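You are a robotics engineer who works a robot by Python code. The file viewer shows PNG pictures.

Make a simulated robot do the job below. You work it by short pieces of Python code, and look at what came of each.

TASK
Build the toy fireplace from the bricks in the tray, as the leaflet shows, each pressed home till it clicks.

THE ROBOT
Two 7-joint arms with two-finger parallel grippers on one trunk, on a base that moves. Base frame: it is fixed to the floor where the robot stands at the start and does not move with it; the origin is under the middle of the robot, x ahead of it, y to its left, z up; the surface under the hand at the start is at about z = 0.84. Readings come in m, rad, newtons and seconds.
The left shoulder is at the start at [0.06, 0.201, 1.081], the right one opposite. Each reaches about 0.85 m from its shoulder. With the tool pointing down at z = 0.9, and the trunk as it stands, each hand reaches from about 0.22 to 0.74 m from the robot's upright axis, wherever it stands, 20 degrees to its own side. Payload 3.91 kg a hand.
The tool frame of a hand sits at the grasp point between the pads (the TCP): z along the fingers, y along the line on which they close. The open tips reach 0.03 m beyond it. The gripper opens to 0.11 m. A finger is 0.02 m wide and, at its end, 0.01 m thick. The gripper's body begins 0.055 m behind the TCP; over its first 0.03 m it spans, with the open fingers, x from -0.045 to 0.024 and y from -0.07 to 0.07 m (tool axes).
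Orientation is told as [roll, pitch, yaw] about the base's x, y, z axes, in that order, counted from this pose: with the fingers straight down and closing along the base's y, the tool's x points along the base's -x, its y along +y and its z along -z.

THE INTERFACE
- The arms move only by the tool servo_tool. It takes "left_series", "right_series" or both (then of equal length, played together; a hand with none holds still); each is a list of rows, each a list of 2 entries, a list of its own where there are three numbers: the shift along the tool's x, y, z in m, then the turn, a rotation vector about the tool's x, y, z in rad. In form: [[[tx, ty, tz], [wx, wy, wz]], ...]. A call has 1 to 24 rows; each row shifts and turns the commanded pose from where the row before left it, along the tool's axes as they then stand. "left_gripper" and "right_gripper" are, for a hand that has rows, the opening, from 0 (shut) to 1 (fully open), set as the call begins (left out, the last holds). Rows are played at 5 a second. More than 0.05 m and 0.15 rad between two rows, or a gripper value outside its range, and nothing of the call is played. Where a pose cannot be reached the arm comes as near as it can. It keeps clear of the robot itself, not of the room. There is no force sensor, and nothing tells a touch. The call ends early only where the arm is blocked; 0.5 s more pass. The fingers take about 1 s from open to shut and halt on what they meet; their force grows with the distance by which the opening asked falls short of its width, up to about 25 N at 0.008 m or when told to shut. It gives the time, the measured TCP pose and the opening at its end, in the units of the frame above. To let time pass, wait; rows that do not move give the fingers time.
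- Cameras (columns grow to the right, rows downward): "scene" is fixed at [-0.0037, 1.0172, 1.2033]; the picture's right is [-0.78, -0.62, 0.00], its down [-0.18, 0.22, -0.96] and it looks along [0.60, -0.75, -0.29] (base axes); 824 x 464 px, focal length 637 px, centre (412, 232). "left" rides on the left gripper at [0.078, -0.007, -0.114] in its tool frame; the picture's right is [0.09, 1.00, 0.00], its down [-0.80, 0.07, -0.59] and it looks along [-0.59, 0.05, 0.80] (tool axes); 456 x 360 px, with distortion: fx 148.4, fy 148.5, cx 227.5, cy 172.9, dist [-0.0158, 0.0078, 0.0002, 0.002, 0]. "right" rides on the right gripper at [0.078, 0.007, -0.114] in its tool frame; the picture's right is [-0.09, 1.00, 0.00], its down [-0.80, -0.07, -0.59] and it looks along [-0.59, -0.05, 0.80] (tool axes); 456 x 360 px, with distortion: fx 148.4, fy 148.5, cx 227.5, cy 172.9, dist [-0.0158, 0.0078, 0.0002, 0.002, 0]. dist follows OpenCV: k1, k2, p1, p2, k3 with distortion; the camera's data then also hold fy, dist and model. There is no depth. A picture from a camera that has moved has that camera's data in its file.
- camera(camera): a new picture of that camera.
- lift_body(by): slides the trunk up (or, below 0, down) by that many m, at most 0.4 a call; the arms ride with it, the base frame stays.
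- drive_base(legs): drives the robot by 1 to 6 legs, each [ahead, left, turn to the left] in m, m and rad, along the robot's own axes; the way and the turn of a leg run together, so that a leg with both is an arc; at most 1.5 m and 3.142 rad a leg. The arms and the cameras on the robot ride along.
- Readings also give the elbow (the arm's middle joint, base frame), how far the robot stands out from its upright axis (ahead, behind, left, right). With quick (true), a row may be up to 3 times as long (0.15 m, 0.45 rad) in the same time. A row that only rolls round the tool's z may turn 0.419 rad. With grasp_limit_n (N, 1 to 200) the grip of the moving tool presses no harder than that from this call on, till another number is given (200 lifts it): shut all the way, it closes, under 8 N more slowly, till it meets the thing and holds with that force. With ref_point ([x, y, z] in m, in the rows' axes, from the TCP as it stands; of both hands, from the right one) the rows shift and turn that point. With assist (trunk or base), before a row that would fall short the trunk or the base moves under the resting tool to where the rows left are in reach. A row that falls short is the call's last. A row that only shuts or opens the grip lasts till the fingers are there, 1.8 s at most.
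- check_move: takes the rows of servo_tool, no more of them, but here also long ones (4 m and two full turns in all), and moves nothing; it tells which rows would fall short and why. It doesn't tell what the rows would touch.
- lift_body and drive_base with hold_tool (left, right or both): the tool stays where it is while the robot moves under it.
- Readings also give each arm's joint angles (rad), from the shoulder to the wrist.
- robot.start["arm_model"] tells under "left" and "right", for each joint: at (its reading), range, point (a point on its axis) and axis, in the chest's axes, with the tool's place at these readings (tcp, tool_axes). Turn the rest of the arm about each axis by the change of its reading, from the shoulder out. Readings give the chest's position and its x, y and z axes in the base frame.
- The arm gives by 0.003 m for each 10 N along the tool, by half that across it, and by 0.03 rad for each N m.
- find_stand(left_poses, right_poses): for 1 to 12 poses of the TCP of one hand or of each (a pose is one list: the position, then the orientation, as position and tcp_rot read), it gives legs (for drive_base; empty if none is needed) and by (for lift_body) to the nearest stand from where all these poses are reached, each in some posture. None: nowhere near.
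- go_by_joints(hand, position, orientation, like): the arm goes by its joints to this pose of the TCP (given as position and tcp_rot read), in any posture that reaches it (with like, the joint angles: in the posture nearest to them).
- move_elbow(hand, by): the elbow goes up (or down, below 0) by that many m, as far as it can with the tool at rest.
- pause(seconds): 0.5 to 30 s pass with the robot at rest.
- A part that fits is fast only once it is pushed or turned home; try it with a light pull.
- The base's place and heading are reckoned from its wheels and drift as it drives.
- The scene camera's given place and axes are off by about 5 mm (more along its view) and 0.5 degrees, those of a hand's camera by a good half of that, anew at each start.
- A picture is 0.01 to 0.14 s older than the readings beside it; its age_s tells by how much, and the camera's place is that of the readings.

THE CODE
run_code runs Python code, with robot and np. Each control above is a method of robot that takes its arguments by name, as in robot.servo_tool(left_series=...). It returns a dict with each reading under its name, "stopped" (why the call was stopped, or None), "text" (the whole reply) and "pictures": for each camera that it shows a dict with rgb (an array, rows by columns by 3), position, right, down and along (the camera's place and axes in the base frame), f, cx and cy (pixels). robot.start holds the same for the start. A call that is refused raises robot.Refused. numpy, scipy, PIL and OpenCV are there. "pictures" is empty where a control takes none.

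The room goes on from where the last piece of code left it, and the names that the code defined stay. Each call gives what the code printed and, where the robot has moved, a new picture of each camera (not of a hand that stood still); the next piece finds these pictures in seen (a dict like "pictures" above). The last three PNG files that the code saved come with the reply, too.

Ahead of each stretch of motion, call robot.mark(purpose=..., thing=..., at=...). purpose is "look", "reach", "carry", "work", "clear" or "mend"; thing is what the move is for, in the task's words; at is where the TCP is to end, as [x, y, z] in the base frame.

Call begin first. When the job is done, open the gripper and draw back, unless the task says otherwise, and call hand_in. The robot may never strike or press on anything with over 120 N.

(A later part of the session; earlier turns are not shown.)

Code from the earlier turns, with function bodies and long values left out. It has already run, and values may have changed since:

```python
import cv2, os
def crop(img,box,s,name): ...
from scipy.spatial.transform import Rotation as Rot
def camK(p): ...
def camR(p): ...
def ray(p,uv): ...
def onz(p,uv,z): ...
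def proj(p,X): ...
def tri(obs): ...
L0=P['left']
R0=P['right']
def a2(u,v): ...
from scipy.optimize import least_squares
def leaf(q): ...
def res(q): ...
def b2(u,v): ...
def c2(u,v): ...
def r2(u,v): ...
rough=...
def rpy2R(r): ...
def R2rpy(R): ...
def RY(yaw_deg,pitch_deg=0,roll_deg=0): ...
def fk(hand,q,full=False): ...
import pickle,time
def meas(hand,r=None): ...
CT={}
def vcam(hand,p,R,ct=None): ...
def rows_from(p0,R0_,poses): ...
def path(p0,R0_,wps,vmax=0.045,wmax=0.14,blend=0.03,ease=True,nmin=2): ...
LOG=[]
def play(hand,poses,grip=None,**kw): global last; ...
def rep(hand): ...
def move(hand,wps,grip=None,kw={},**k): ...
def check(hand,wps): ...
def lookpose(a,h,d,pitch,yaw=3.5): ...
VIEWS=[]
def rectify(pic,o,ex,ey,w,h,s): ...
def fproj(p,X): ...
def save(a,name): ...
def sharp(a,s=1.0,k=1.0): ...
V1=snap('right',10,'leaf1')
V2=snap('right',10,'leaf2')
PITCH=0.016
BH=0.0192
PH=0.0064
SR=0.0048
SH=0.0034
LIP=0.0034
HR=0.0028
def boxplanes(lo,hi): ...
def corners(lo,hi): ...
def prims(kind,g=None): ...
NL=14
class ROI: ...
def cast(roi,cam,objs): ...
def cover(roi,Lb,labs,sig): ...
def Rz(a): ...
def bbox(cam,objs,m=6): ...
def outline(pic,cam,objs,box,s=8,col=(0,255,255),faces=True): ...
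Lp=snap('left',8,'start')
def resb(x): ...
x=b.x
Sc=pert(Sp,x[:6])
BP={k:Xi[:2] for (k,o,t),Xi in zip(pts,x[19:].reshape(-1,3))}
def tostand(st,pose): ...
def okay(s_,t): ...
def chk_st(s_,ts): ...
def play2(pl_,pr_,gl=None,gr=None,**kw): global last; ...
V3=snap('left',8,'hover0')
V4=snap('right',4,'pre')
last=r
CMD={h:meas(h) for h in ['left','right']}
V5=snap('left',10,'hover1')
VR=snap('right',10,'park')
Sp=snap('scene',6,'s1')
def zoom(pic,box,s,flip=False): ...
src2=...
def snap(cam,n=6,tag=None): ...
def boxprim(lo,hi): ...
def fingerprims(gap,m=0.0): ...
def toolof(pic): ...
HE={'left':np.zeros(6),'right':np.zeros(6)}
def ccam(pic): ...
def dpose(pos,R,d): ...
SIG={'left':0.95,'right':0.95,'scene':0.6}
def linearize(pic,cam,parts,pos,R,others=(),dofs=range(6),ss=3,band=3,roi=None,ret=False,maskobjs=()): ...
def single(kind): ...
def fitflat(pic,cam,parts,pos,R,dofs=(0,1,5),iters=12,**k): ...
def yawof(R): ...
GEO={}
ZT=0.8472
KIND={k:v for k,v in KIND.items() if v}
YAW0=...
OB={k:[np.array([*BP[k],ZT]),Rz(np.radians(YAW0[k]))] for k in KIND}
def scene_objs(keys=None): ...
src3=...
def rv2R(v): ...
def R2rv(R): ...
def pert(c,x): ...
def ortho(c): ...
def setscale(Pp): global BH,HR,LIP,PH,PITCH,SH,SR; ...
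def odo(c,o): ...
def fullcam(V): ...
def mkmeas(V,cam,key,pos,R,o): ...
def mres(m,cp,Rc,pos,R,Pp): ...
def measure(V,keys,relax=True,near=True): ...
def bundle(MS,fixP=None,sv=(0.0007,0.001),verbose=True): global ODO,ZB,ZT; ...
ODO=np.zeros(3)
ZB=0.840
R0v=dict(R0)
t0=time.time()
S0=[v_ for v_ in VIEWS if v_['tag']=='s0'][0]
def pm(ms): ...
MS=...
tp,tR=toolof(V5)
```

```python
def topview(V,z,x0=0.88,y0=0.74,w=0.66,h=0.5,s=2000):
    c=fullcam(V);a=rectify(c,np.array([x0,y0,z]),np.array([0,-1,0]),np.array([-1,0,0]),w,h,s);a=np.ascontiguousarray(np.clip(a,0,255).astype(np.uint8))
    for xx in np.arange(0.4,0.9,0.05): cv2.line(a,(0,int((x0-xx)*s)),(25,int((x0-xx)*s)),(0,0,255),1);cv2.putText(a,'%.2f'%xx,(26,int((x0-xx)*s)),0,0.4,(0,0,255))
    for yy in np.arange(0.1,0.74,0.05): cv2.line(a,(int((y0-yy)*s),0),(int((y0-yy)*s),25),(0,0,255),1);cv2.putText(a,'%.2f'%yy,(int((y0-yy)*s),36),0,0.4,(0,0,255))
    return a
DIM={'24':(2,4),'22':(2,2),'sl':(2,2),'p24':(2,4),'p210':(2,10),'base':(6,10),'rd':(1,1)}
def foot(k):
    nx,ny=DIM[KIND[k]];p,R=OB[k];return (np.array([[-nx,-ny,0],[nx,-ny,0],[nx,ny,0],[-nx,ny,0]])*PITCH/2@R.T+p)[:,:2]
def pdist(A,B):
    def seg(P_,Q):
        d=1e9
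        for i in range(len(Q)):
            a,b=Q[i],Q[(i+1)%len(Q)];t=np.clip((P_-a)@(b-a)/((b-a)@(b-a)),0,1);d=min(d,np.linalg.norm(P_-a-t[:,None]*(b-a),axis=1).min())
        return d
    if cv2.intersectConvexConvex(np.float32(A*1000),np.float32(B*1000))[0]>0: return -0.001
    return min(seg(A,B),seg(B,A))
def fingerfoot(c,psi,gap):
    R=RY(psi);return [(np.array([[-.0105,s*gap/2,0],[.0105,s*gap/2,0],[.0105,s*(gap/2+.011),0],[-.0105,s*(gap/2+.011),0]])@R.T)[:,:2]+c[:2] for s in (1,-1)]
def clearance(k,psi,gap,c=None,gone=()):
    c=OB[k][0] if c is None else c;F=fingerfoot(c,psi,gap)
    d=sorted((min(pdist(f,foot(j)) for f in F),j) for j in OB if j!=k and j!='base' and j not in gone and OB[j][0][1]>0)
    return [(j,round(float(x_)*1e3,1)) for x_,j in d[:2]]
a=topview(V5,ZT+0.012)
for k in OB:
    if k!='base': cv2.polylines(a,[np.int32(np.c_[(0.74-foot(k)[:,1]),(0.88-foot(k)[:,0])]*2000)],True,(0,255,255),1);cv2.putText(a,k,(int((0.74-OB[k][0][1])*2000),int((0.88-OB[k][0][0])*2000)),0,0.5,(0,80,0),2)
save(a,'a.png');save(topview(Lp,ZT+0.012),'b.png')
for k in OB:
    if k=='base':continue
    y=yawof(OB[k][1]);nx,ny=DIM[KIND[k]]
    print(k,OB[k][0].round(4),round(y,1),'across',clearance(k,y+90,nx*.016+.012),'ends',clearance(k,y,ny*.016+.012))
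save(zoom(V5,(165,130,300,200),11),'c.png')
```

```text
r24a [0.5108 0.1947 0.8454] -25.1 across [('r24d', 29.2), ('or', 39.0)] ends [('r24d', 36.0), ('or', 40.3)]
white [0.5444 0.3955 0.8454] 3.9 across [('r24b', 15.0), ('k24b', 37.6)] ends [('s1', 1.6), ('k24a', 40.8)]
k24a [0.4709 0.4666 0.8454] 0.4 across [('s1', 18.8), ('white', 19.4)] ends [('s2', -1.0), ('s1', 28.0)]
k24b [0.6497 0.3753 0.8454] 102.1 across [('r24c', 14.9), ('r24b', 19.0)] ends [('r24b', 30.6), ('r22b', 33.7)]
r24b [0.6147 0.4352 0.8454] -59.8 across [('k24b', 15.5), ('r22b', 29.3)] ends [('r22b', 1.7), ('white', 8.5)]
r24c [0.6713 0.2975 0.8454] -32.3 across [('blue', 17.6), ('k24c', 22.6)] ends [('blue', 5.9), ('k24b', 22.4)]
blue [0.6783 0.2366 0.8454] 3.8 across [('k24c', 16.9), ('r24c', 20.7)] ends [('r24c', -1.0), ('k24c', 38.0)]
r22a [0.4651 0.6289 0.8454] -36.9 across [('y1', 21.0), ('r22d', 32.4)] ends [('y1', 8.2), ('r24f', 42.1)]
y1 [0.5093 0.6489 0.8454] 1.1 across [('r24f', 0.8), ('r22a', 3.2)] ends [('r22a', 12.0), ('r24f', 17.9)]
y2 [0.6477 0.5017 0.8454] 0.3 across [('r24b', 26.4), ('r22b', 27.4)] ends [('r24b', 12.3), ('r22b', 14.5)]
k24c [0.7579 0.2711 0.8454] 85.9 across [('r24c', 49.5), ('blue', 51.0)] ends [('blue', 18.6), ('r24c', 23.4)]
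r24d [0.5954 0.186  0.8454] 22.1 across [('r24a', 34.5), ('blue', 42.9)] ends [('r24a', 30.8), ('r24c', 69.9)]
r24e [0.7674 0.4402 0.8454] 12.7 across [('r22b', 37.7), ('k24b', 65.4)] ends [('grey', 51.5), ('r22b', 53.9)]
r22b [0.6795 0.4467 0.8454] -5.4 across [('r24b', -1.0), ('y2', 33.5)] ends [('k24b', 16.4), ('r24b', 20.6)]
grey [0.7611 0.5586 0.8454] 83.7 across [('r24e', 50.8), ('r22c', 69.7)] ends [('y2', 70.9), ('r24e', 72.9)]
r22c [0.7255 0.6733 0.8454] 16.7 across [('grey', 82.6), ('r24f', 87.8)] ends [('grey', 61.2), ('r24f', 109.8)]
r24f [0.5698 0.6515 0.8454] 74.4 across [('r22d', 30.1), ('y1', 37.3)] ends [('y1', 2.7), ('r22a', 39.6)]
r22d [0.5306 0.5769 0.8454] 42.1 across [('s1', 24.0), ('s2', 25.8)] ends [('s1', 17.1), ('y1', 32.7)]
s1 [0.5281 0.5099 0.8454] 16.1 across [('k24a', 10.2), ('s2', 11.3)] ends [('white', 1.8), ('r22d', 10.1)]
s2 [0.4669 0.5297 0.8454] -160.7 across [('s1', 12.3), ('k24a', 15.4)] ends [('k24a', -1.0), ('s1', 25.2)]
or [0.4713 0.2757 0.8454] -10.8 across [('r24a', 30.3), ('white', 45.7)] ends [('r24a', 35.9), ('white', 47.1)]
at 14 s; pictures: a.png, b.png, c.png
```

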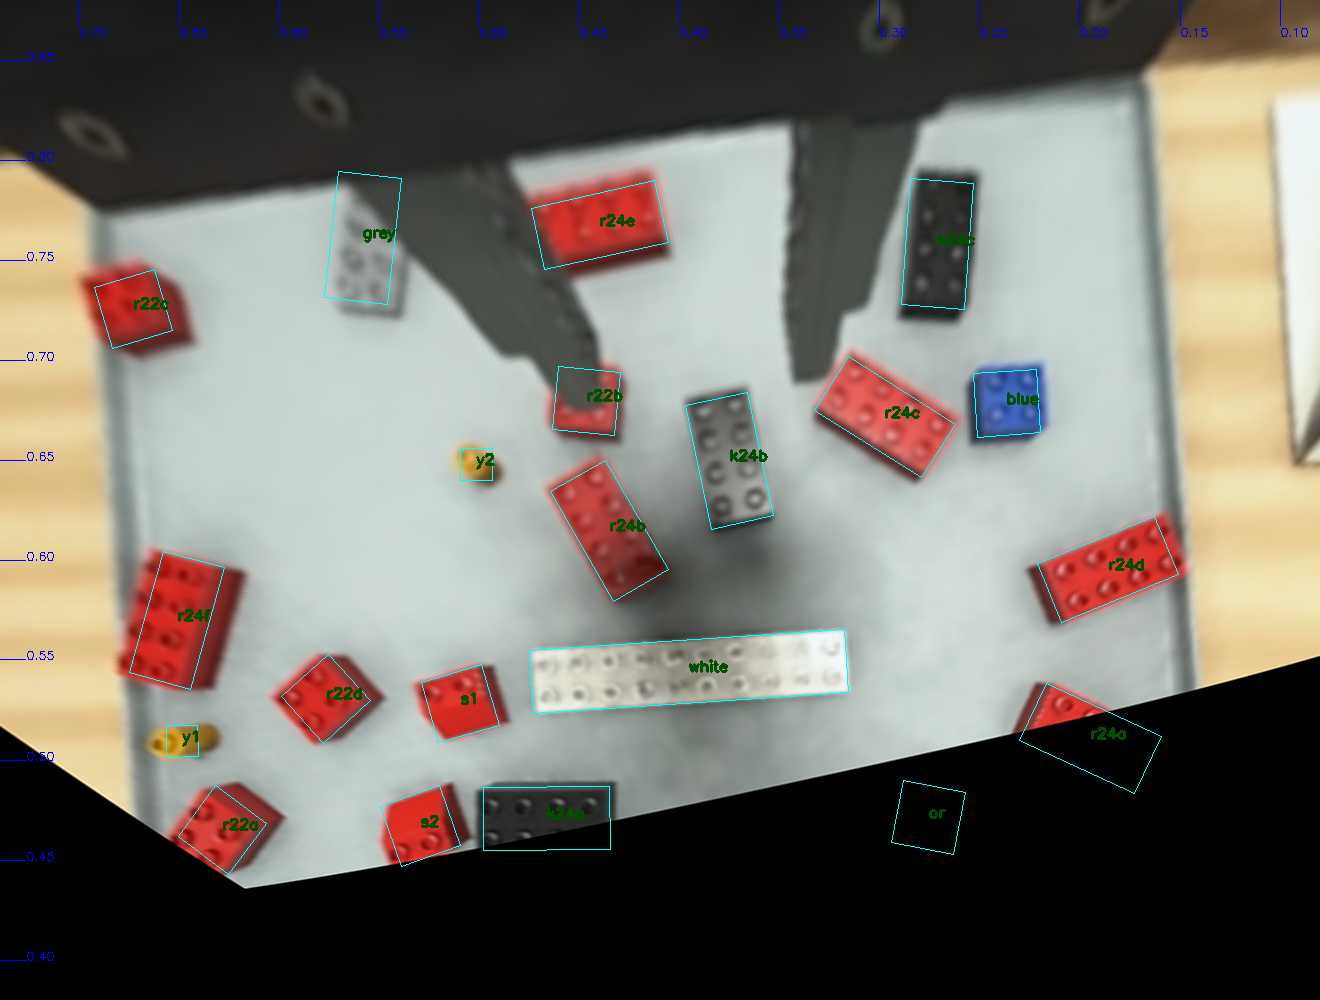

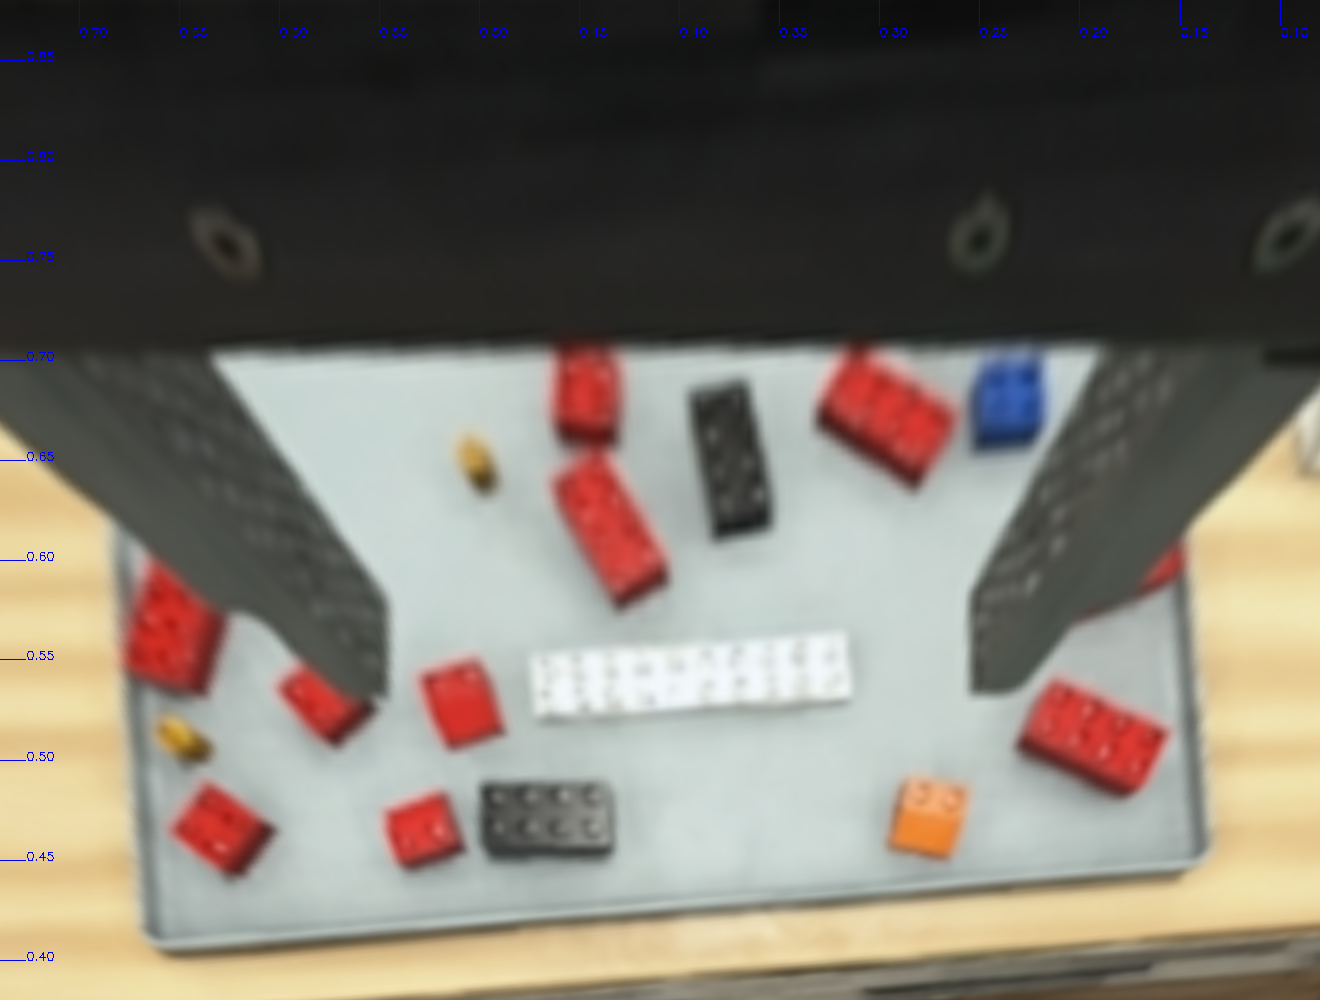

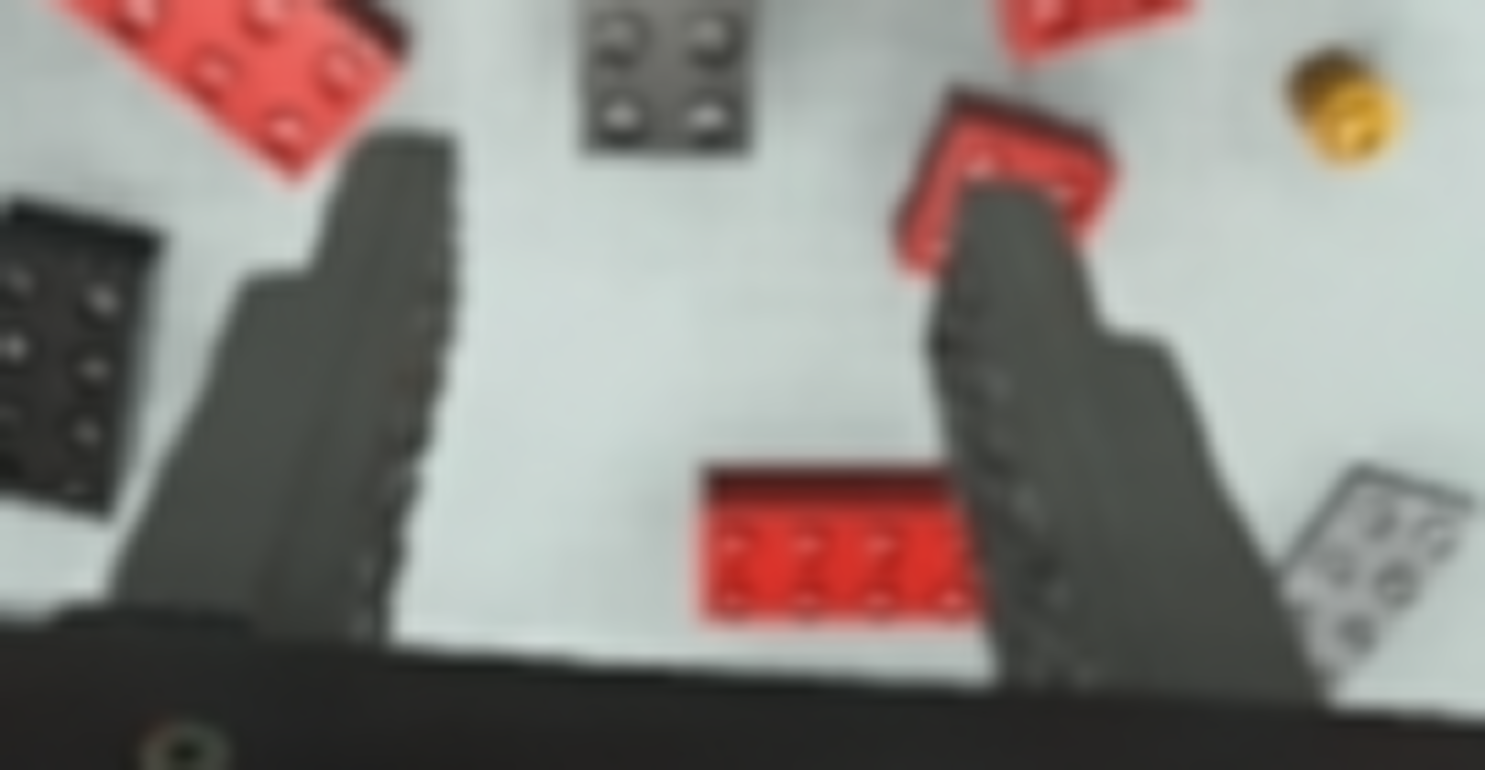

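```python
s_=open('fit2.py').read()
s_=s_.replace("ret=False,maskobjs=()):","ret=False,maskobjs=(),nofing=False,okfun=None):").replace("tp,tR=toolof(pic);mk.append((fingerprims(pic['gap'],0.0008),tp,tR,0))","tp,tR=toolcal(pic,cam)\n        if not nofing: mk.append((fingerprims(pic['gap'],0.0006),tp,tR,0))")
s_=s_.replace("        ok&=(uu>1)&(vv>1)&(uu<454)","        ok&=(uu>1)&(vv>1)&(uu<454)\n        if okfun: ok&=okfun(uu,vv)")
s_=s_.replace("HE={'left':np.zeros(6),'right':np.zeros(6)}","""def camintool(h):
    t,Rc=CT[h];return t+Rc@HE[h][:3],Rc@rv2R(HE[h][3:])
def toolcal(pic,cam=None):
    cam=cam or fullcam(pic);t,Rc=camintool(pic['cam']);R=camR(cam)@Rc.T;return cam['position']-R@t,R""")
s_=s_.replace("((0.010,0.0,0.030,0.010),(0.019,-0.056,0.004,0.0125))","((FG['t'],-0.056,0.030,FG['w']),(FG['t2'],-0.056,FG['z2'],FG['w2']))")
open('fit2.py','w').write(s_);exec(s_)
FG=dict(t=0.0095,w=0.010,t2=0.015,z2=0.004,w2=0.010)
def fingmeas(V,it=6):
    cam=fullcam(V);p,R=toolcal(V,cam);parts=[(fingerprims(V['gap']),np.zeros(3),np.eye(3),0)]
    oth=[(prims(KIND[j],GEO),OB[j][0],OB[j][1],i) for i,j in enumerate(OB) if j!='base']
    p,R,o=fitflat(V,cam,parts,p,R,dofs=(0,1,2),nofing=True,others=oth,iters=it)
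    return cam,p,R,o,parts,oth
ims=[]
for V in [V5,Lp]:
    cam,p,R,o,parts,oth=fingmeas(V);p0,R0_=toolcal(V,cam);print(R0_.T@(p-p0)*1e3,o['rms'],np.sqrt(np.diag(np.linalg.inv(o['H'])))*1e3)
    ims.append(outline(V,cam,[(parts[0][0],p,R,0)],(120,130,340,200),7))
save(np.concatenate(ims),'a.png')
```

```text
[-0.5202 -0.276   2.3993] 5.030690717152234 [0.0844 0.0348 0.2481]
[ 0.8972 -0.4601  1.0129] 6.6707974072945895 [0.0687 0.0644 0.1919]
at 14 s; pictures: a.png
```

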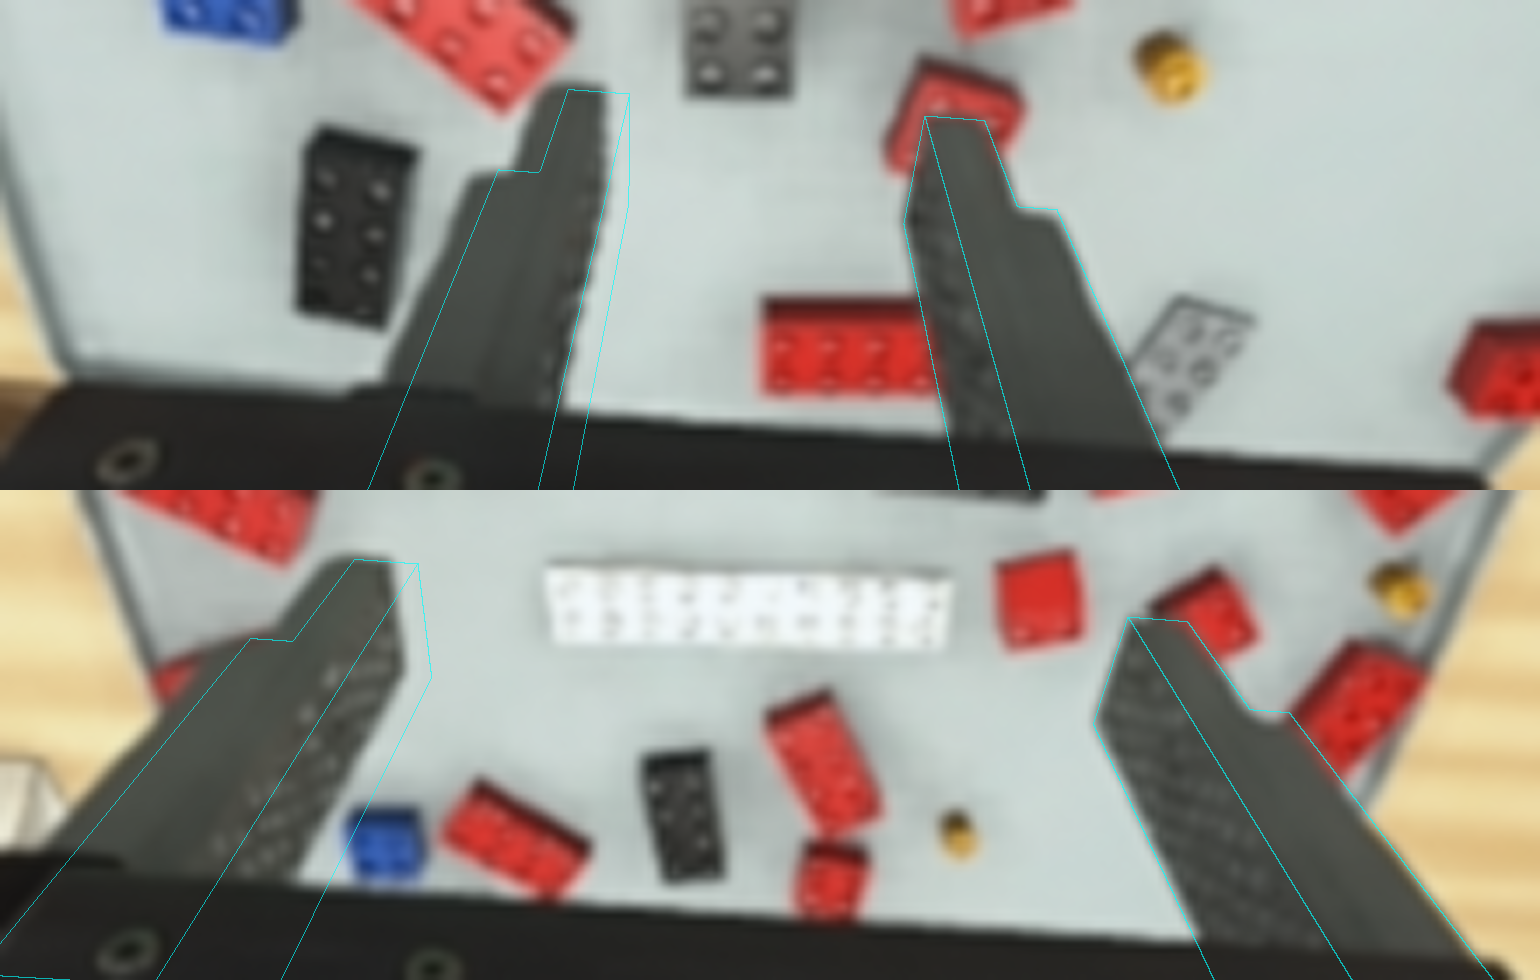

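```python
V1['gap']=0.0001;V2['gap']=0.0001;ortho(V1);ortho(V2)
ims=[]
for V in [V5,Lp,R0v]:
    cam=fullcam(V);p0,R0_=toolcal(V,cam);fp=fingerprims(V['gap']+0.0033);objs=[]
    oth=[(prims(KIND[j],GEO),OB[j][0],OB[j][1],i) for i,j in enumerate(OB)]
    for half in (fp[:2],fp[2:]):
        p,R,o=fitflat(V,cam,[(half,np.zeros(3),np.eye(3),0)],p0,R0_,dofs=(0,1,2),nofing=True,others=oth,iters=10)
        print(V['tag'],R0_.T@(p-p0)*1e3,o['rms']);objs.append((half,p,R,0))
    ims.append(outline(V,cam,objs,(120,130,340,195),7))
cam=fullcam(V2);p0,R0_=toolcal(V2,cam)
ims.append(outline(V2,cam,[(fingerprims(0.0),p0,R0_,0)],(120,130,340,195),7))
save(np.concatenate(ims[:2]),'a.png');save(np.concatenate(ims[2:]),'b.png')
```

```text
hover1 [-0.9569 -1.7343  2.7791] 3.3622888022308035
hover1 [ 0.139  -1.7776  1.6062] 3.7530227043136573
start [-0.2539 -0.7673  3.6979] 3.85055365223764
start [ 0.3185 -3.254   2.6321] 4.260137165687433
R0 [-0.539   2.3618  4.2798] 4.972835175293576
R0 [ 0.2749 -0.8832  4.2703] 4.353590467011603
at 14 s; pictures: a.png, b.png
```

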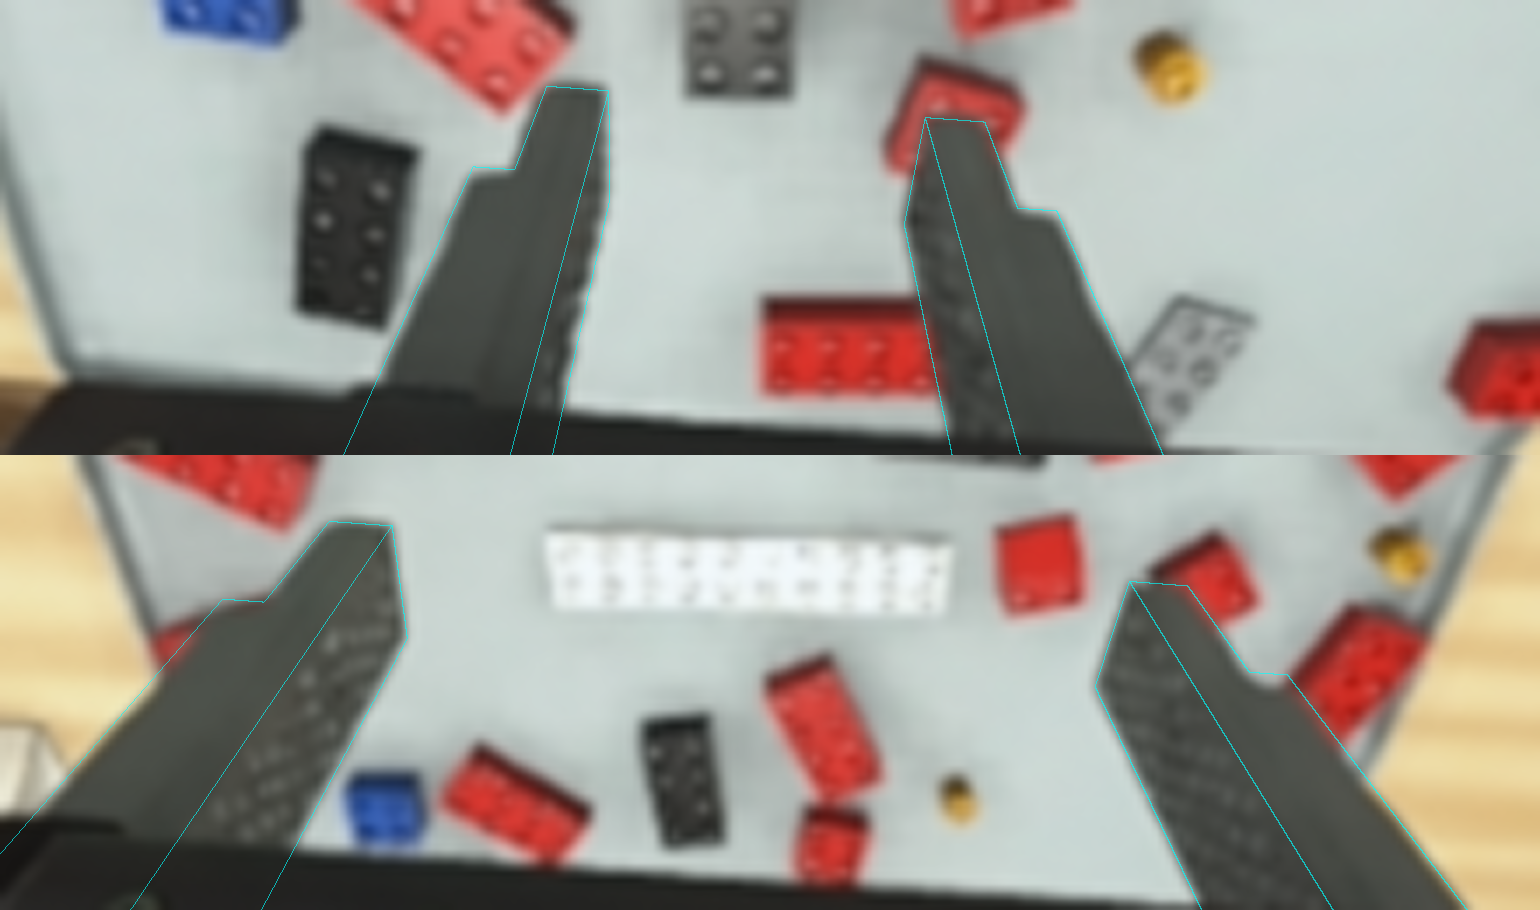

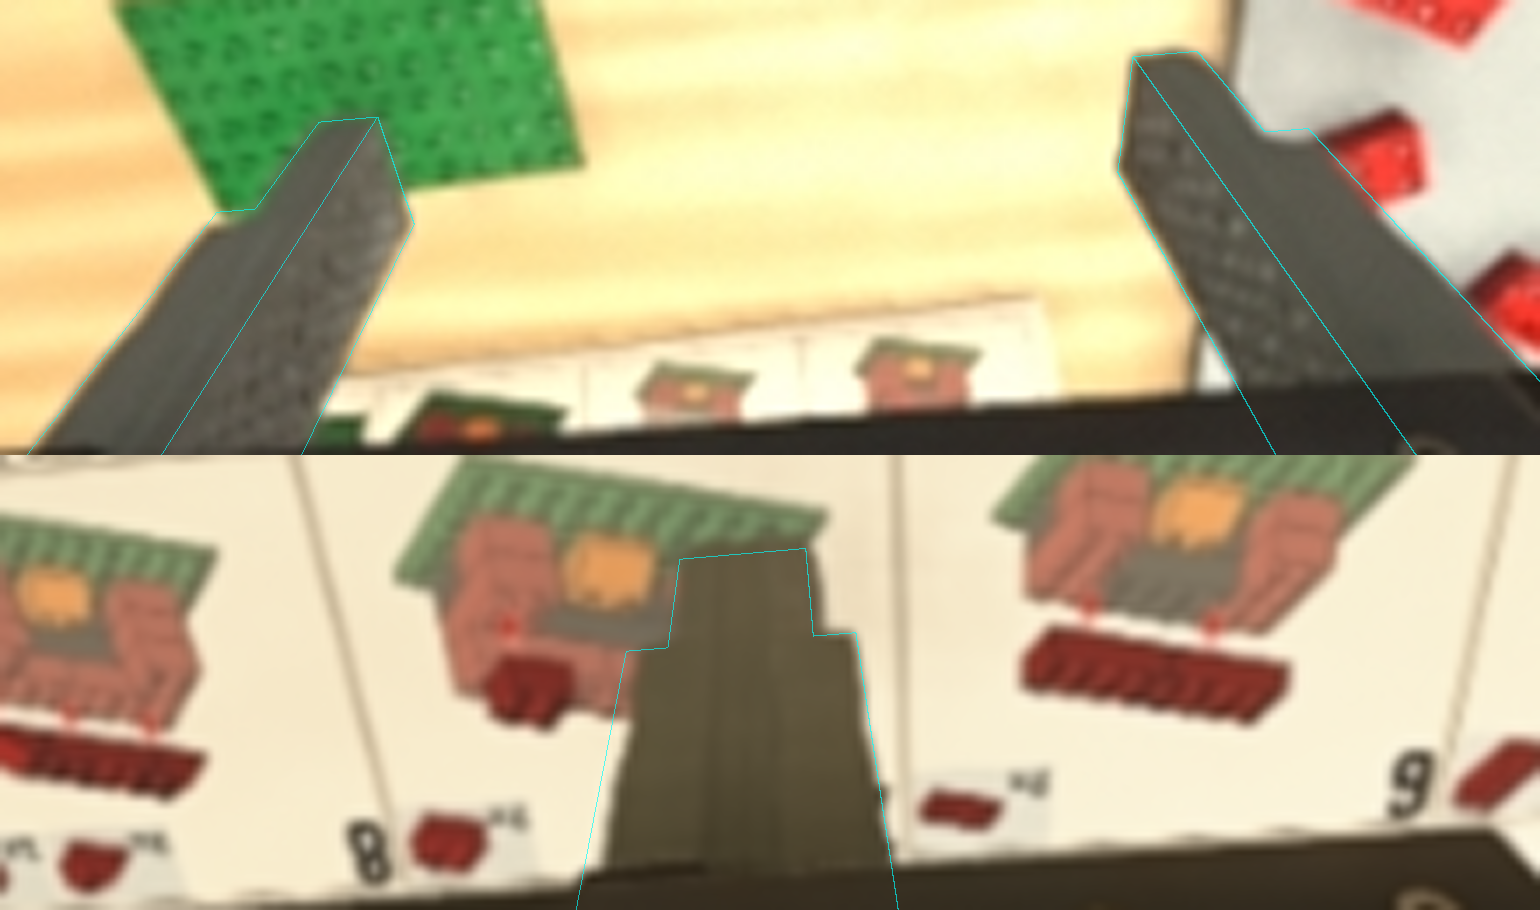

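```python
cam=fullcam(V5);p0,R0_=toolcal(V5,cam)
FT=camR(cam).T@(p0+R0_@np.array([-0.0004,-0.0018,0.0322])-cam['position'])*(144/146.2)/1.017
s_=open('fit3.py').read()
s_=s_.replace("(x[1]-x[2]-0.004)/0.004]","(x[1]-x[2]-0.004)/0.004,extra(he)]")
s_+='''
def extra(he):
    t,Rc=CT['left'];h=he['left'];q=(Rc@rv2R(h[3:])).T@(np.array([0,0,0.03])-t-Rc@h[:3])
    return np.array([(q[0]/q[2]-FT[0]/FT[2])*q[2]/0.0002,(q[1]/q[2]-FT[1]/FT[2])*q[2]/0.0008,(q[2]-FT[2])/0.0015])
'''
open('fit3.py','w').write(s_);exec(s_)
s_=open('fit2.py').read().replace("fingerprims(pic['gap'],0.0006)","fingerprims(pic['gap']+0.0025,0.0008)");open('fit2.py','w').write(s_);exec(s_)
MS=[m for m in MS if not(m['V'] is V5 and m['key'] in('k24a','s2'))]
b=bundle(MS,sv=(0.0009,0.001))
print(OB['k24b'][0],yawof(OB['k24b'][1]),OB['base'][0],yawof(OB['base'][1]))
k='k24b';psi=yawof(OB[k][1])-90
tgt=np.array([*OB[k][0][:2],ZT+0.072])
robot.mark(purpose='reach',thing='black 2x4 brick',at=[*tgt[:2].tolist(),ZT+0.038])
move('left',[(tgt,RY(psi))],vmax=0.035)
V6=ortho(snap('left',8,'k24b_h'))
p,R=meas('left');tp,tR=toolof(V6);print('cam-tool vs reading',(tp-p)*1e3,R2rv(tR@R.T)*1e3)
ms=measure(V6,['k24b','r24b','r24c','blue','r22b','y2','k24c','r24e']);pm(ms);MS+=ms
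b=bundle(MS,sv=(0.0009,0.001))
print(OB['k24b'][0],yawof(OB['k24b'][1]),toolcal(V6)[0],np.degrees(R2rpy(toolcal(V6)[1])))
save(outline(V6,fullcam(V6),scene_objs(),(120,40,340,200),7),'a.png')
```

```text
P,ZT,ZB,odo [ 15.81 844.17 839.89  -0.41   0.6   11.47] sd [0.05 1.33 1.32 1.08 1.2  1.34]
left [-0.06 -0.58 -1.85 -0.56 -4.01  3.39] sd [0.31 0.73 1.04 1.37 1.63 1.92]
right [ 2.27 -0.81  1.26 -5.02 -1.46  2.45] sd [1.56 1.3  1.38 2.17 2.16 2.05]
scene [-1.43  7.38 -1.43 -4.67  8.94 -5.83] sd [2.29 1.44 2.82 0.99 2.33 1.31]
s1 [-0.12  0.35 -0.04 -0.37  0.13  0.15] chi 1.8 []
hover0 [ 0.14  0.44  1.03 -0.72 -0.16  0.12] chi 1.9 []
s0 [ 0.07 -0.11  0.03  0.31 -0.02 -0.22] chi 2.0 []
R0 [-0.19  0.46  0.04 -0.24 -0.28 -0.08] chi 3.4 []
start [-0.07 -0.59 -1.39  0.68 -0.25 -0.42] chi 3.1 []
hover1 [-0.61 -0.1  -0.5   0.06  0.15  0.42] chi 1.8 []
park [ 0.65 -0.62  0.08  0.04  0.22  0.17] chi 6.7 []
[0.6508 0.3773 0.8442] 102.1516673669603 [ 0.5305 -0.1958  0.8399] 3.9033581404871893
left at [0.6497 0.375  0.9151] rpy [ 0.   -0.06 12.15] err mm [-1.1 -2.3 -1.1] rot err [ 0.01 -0.06 -0.  ] gap 0.0462 q [ 0.86  0.31 -0.42  1.8   0.02  0.71 -0.15]
cam-tool vs reading [-0.2745 -0.2027 -1.0932] [-0.9024  2.0103  1.6126]
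[('k24b', [652.1, 378.4], 102.4, 4.9), ('r24b', [616.1, 438.7], -59.3, 8.3), ('r24c', [673.4, 300.6], -31.7, 5.7), ('blue', [680.7, 239.4], 4.3, 6.0), ('r22b', [680.2, 449.1], -8.2, 6.7), ('y2', [649.1, 505.0], 0.3, 7.8), ('k24c', [760.4, 274.0], 85.4, 3.1)]
P,ZT,ZB,odo [ 15.81 844.08 839.65   0.08   0.67  12.27] sd [0.05 1.23 1.27 0.93 1.07 1.21]
left [-0.08 -0.71 -1.83 -1.16 -3.85  3.48] sd [0.3  0.73 1.03 1.27 1.6  1.91]
right [ 2.25 -0.73  1.39 -5.07 -1.28  2.46] sd [1.51 1.3  1.36 2.18 2.16 2.06]
scene [-1.64  7.58 -1.42 -4.58  9.   -5.79] sd [2.29 1.4  2.67 0.99 2.34 1.3 ]
s1 [-0.12  0.34 -0.04 -0.33  0.15  0.14] chi 1.7 []
hover0 [ 0.16  0.54  1.02 -0.62 -0.24  0.09] chi 2.1 []
s0 [ 0.06 -0.09  0.03  0.27 -0.04 -0.21] chi 2.0 []
R0 [-0.25  0.44  0.02 -0.25 -0.29 -0.08] chi 2.9 []
start [-0.06 -0.62 -1.38  0.74 -0.24 -0.48] chi 3.8 []
hover1 [-0.24  0.28 -0.29 -0.03  0.5  -0.08] chi 2.2 []
park [ 0.7  -0.58  0.11  0.04  0.24  0.17] chi 8.2 []
k24b_h [-0.36 -0.5  -0.19 -0.08 -0.26  0.6 ] chi 4.5 []
[0.6514 0.3778 0.8441] 102.24958383487707 [0.6491 0.3743 0.9139] [-0.0173  0.0622 12.2026]
at 16 s; pictures: scene, left, a.png
```

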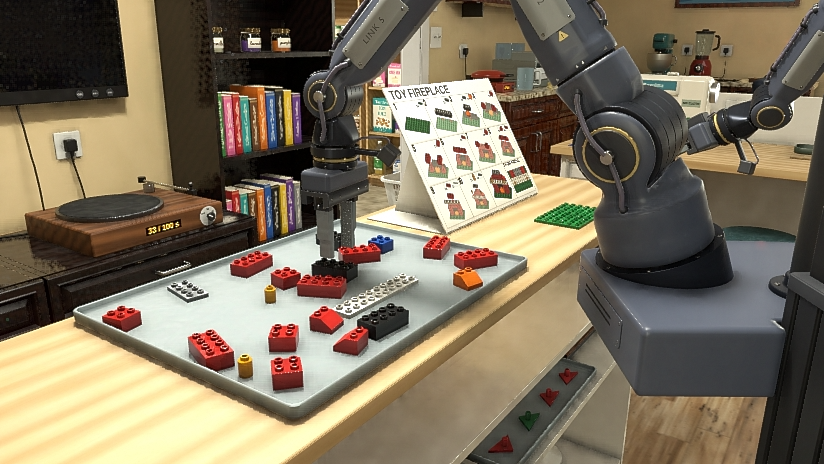

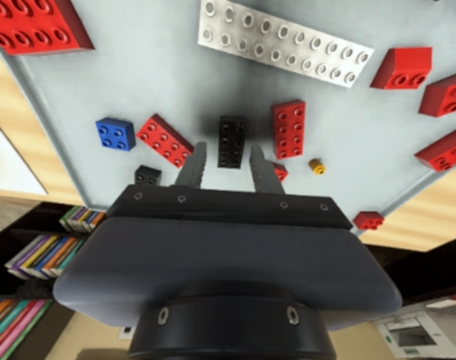

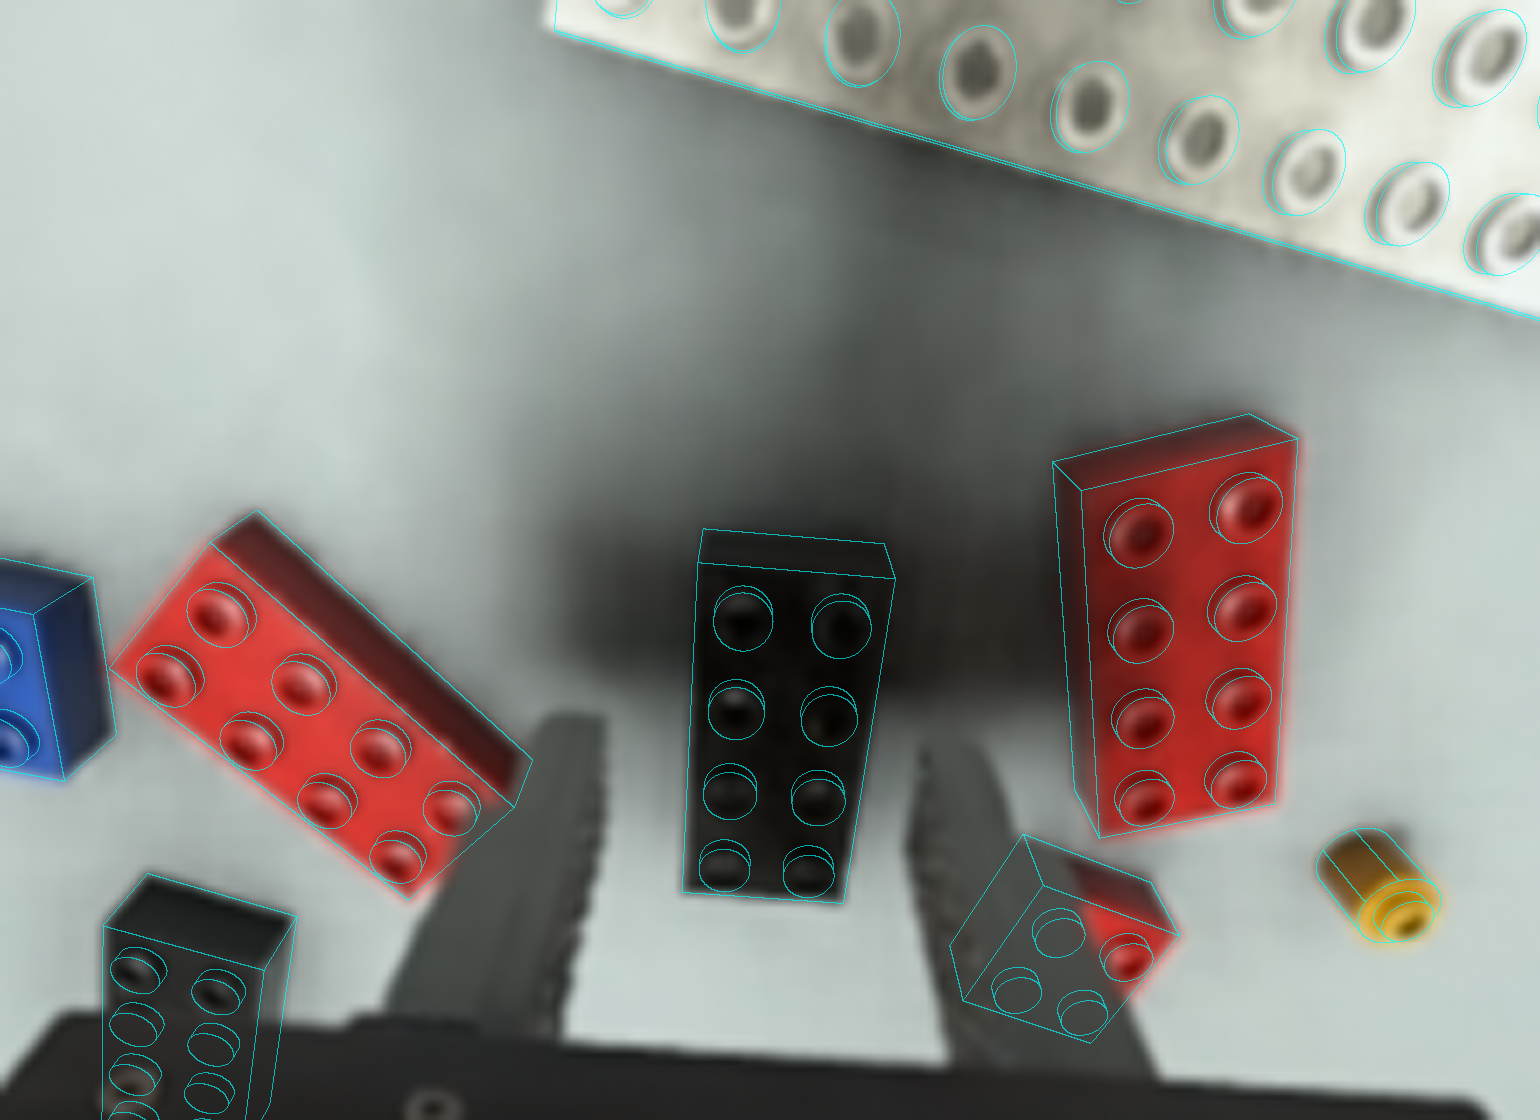

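```python
def rel(dp,dR=None,hand='left'):
    p,R=CMD[hand];return (p+np.array(dp,float),R if dR is None else dR@R)
def grip(g,hand='left',**kw):
    r=play(hand,[CMD[hand]],g,**kw);rep(hand);return r
tp,tR=toolcal(V6)
goal=np.array([*OB[k][0][:2],ZT+0.0385]);d=goal-tp;dR=RY(yawof(OB[k][1])-90)@tR.T
move('left',[rel([d[0],d[1],d[2]*0.5],dR),rel(d,dR)],vmax=0.02)
V7=ortho(snap('left',8,'k24b_g'))
p,R=meas('left');tp,tR=toolof(V7);print('cam-tool vs reading',(tp-p)*1e3,R2rv(tR@R.T)*1e3)
ms=measure(V7,['k24b','r24b','r24c','blue','y2','white']);pm(ms);MS+=ms
b=bundle(MS,sv=(0.0009,0.001))
print(OB['k24b'][0],yawof(OB['k24b'][1]),toolcal(V7)[0],np.degrees(R2rpy(toolcal(V7)[1])))
grip(0.0)
V8=ortho(snap('left',8,'k24b_c'))
save(np.concatenate([outline(V,fullcam(V),scene_objs(),(170,90,290,195),6) for V in (V7,V8)],1),'a.png')
```

```text
left at [0.6523 0.379  0.8841] rpy [ 0.   -0.17 12.03] err mm [-0.8 -1.8 -0.8] rot err [ 0.01 -0.11 -0.17] gap 0.0462 q [ 0.9   0.4  -0.4   1.79  0.07  0.64 -0.2 ]
cam-tool vs reading [ 0.3239  0.6334 -2.0902] [-0.2824  1.5738  2.5085]
[('k24b', [651.6, 378.6], 102.2, 4.0), ('r24b', [615.8, 438.9], -59.5, 7.6), ('r24c', [673.2, 300.9], -31.8, 6.7), ('blue', [680.4, 239.6], 4.0, 6.3), ('y2', [649.1, 505.6], 0.5, 7.1), ('white', [545.5, 399.2], 3.9, 19.8)]
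P,ZT,ZB,odo [ 15.81 844.21 839.61   0.08   0.9   12.3 ] sd [0.04 1.17 1.24 0.87 1.   1.13]
left [-0.12 -0.77 -1.89 -1.51 -3.6   3.53] sd [0.3  0.72 1.02 1.12 1.56 1.9 ]
right [ 2.37 -0.67  1.31 -5.06 -1.23  2.44] sd [1.47 1.29 1.35 2.18 2.16 2.06]
scene [-1.57  7.54 -1.38 -4.57  8.88 -5.75] sd [2.29 1.37 2.55 0.98 2.34 1.3 ]
s1 [-0.12  0.32 -0.05 -0.3   0.14  0.14] chi 1.8 []
hover0 [ 0.2   0.58  0.97 -0.56 -0.31  0.08] chi 2.1 []
s0 [ 0.06 -0.07  0.03  0.24 -0.03 -0.21] chi 2.1 []
R0 [-0.28  0.45  0.03 -0.26 -0.31 -0.08] chi 2.7 []
start [-0.07 -0.63 -1.4   0.77 -0.27 -0.51] chi 4.2 []
hover1 [ 0.04  0.35 -0.32 -0.02  0.5  -0.1 ] chi 2.2 []
park [ 0.75 -0.59  0.09  0.05  0.26  0.18] chi 8.7 []
k24b_h [-0.11 -0.39 -0.17 -0.1  -0.16  0.49] chi 3.9 []
k24b_g [-0.59 -0.24  0.05 -0.09 -0.    0.17] chi 1.7 []
[0.6515 0.3781 0.8442] 102.24174274947613 [0.6527 0.379  0.8818] [ 0.0091 -0.0853 12.1681]
left at [0.6519 0.3789 0.8842] rpy [-0.    0.06 12.03] err mm [-1.2 -1.9 -0.7] rot err [-0.04  0.11 -0.17] gap 0.0305 q [ 0.9   0.4  -0.4   1.79  0.07  0.64 -0.19]
at 18 s; pictures: scene, left, a.png
```

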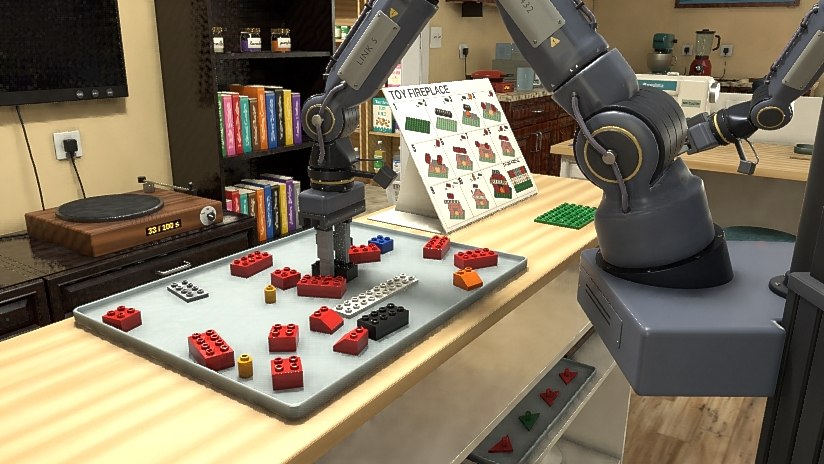

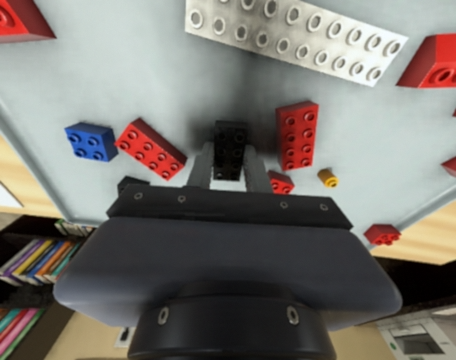

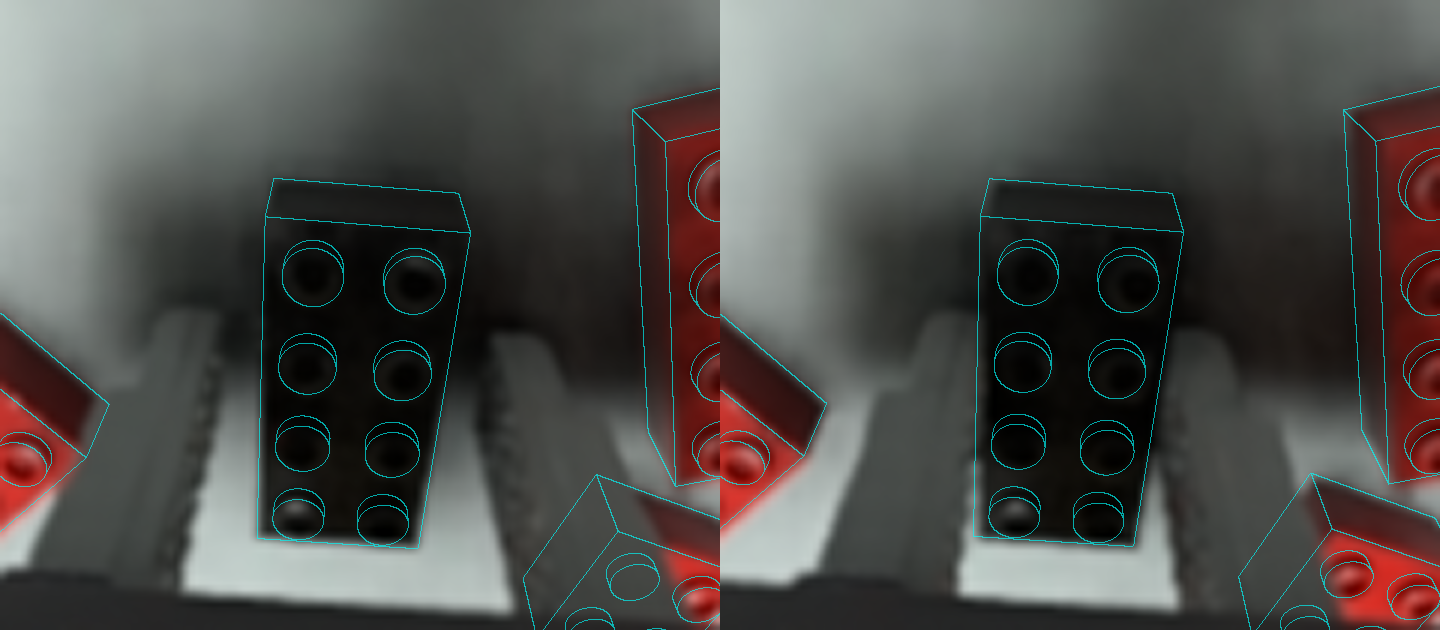

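```python
def inhand0(k,V):
    tp,tR=toolcal(V);pos,R=OB[k];t=tR.T@(pos-tp);Rr=tR.T@R;return t,Rr
t,Rr=inhand0('k24b',V8);print(t,Rr)
# slot: (x,y in pitches, bricks below, plates below, yaw)
SLOT={'A':(2,2,0,0,0),'B':(2,-2,0,0,0),'C':(2,0,1,0,0),'O':(0,0,0,0,0),'P1':(0,3,0,0,0),'P2':(0,-3,0,0,0),'Q1':(1,3,1,0,90),'Q2':(1,-3,1,0,90),
'W1':(2,2,2,0,0),'W2':(2,-2,2,0,0),'P3':(0,3,2,0,0),'P4':(0,-3,2,0,0),'M1':(2,0,3,0,0),'S1':(2,3,3,0,-90),'S2':(2,-3,3,0,90),'M2':(2,0,4,0,0),'MP':(0,0,3,0,0),
'Y1':(-0.5,3.5,3,1,0),'Y2':(-0.5,-3.5,3,1,0),'G':(2,0,5,0,0)}
def slotlocal(s):
    a,b_,n,m,y=SLOT[s];return np.array([a*PITCH,b_*PITCH,PH+n*BH+m*PH]),Rz(np.radians(y))
def slotworld(s):
    lp,lR=slotlocal(s);p,R=OB['base'];return p+R@lp,R@lR
sp,sR=slotworld('A');psi=yawof(OB['base'][1])-90
hov=sp+[0,0,0.0376+0.020]
p0=CMD['left'][0]
wps=[(p0+[0,0,0.06],CMD['left'][1]),(np.array([0.58,0.10,0.96]),RY(psi*0.55)),(hov+[0,0,0.04],RY(psi)),(hov,RY(psi))]
check('left',wps)
robot.mark(purpose='carry',thing='black 2x4 brick',at=(sp+[0,0,0.0376]).tolist())
move('left',wps,blend=0.04)
V9=ortho(snap('left',8,'A_h'));R9=ortho(snap('right',8,'A_hR'))
p,R=meas('left');tp,tR=toolof(V9);print('cam-tool vs reading',(tp-p)*1e3,R2rv(tR@R.T)*1e3)
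tp,tR=toolcal(V9);held=(prims('24',GEO),tp+tR@t,tR@Rr,1)
save(outline(V9,fullcam(V9),scene_objs(['base'])+[held],(130,60,330,200),7),'a.png')
save(outline(R9,fullcam(R9),scene_objs(['base'])+[held],(240,30,420,140),8)[::-1,::-1],'b.png')
```

```text
[ 0.0008 -0.0015  0.0389] [[ 0.0024  1.      0.0034]
 [ 1.     -0.0024  0.0002]
 [ 0.0002  0.0034 -1.    ]]
every row is in reach
left at [ 0.5606 -0.1636  0.904 ] rpy [  0.29  -0.23 -86.06] err mm [-0.4 -2.1  0.5] rot err [-0.21 -0.3  -0.01] gap 0.0305 q [-0.02  0.87  0.09  1.4  -0.52  0.96 -0.21]
cam-tool vs reading [-0.6     0.2181 -0.2095] [5.672  1.5237 1.6576]
at 22 s; pictures: scene, left, a.png, b.png
```

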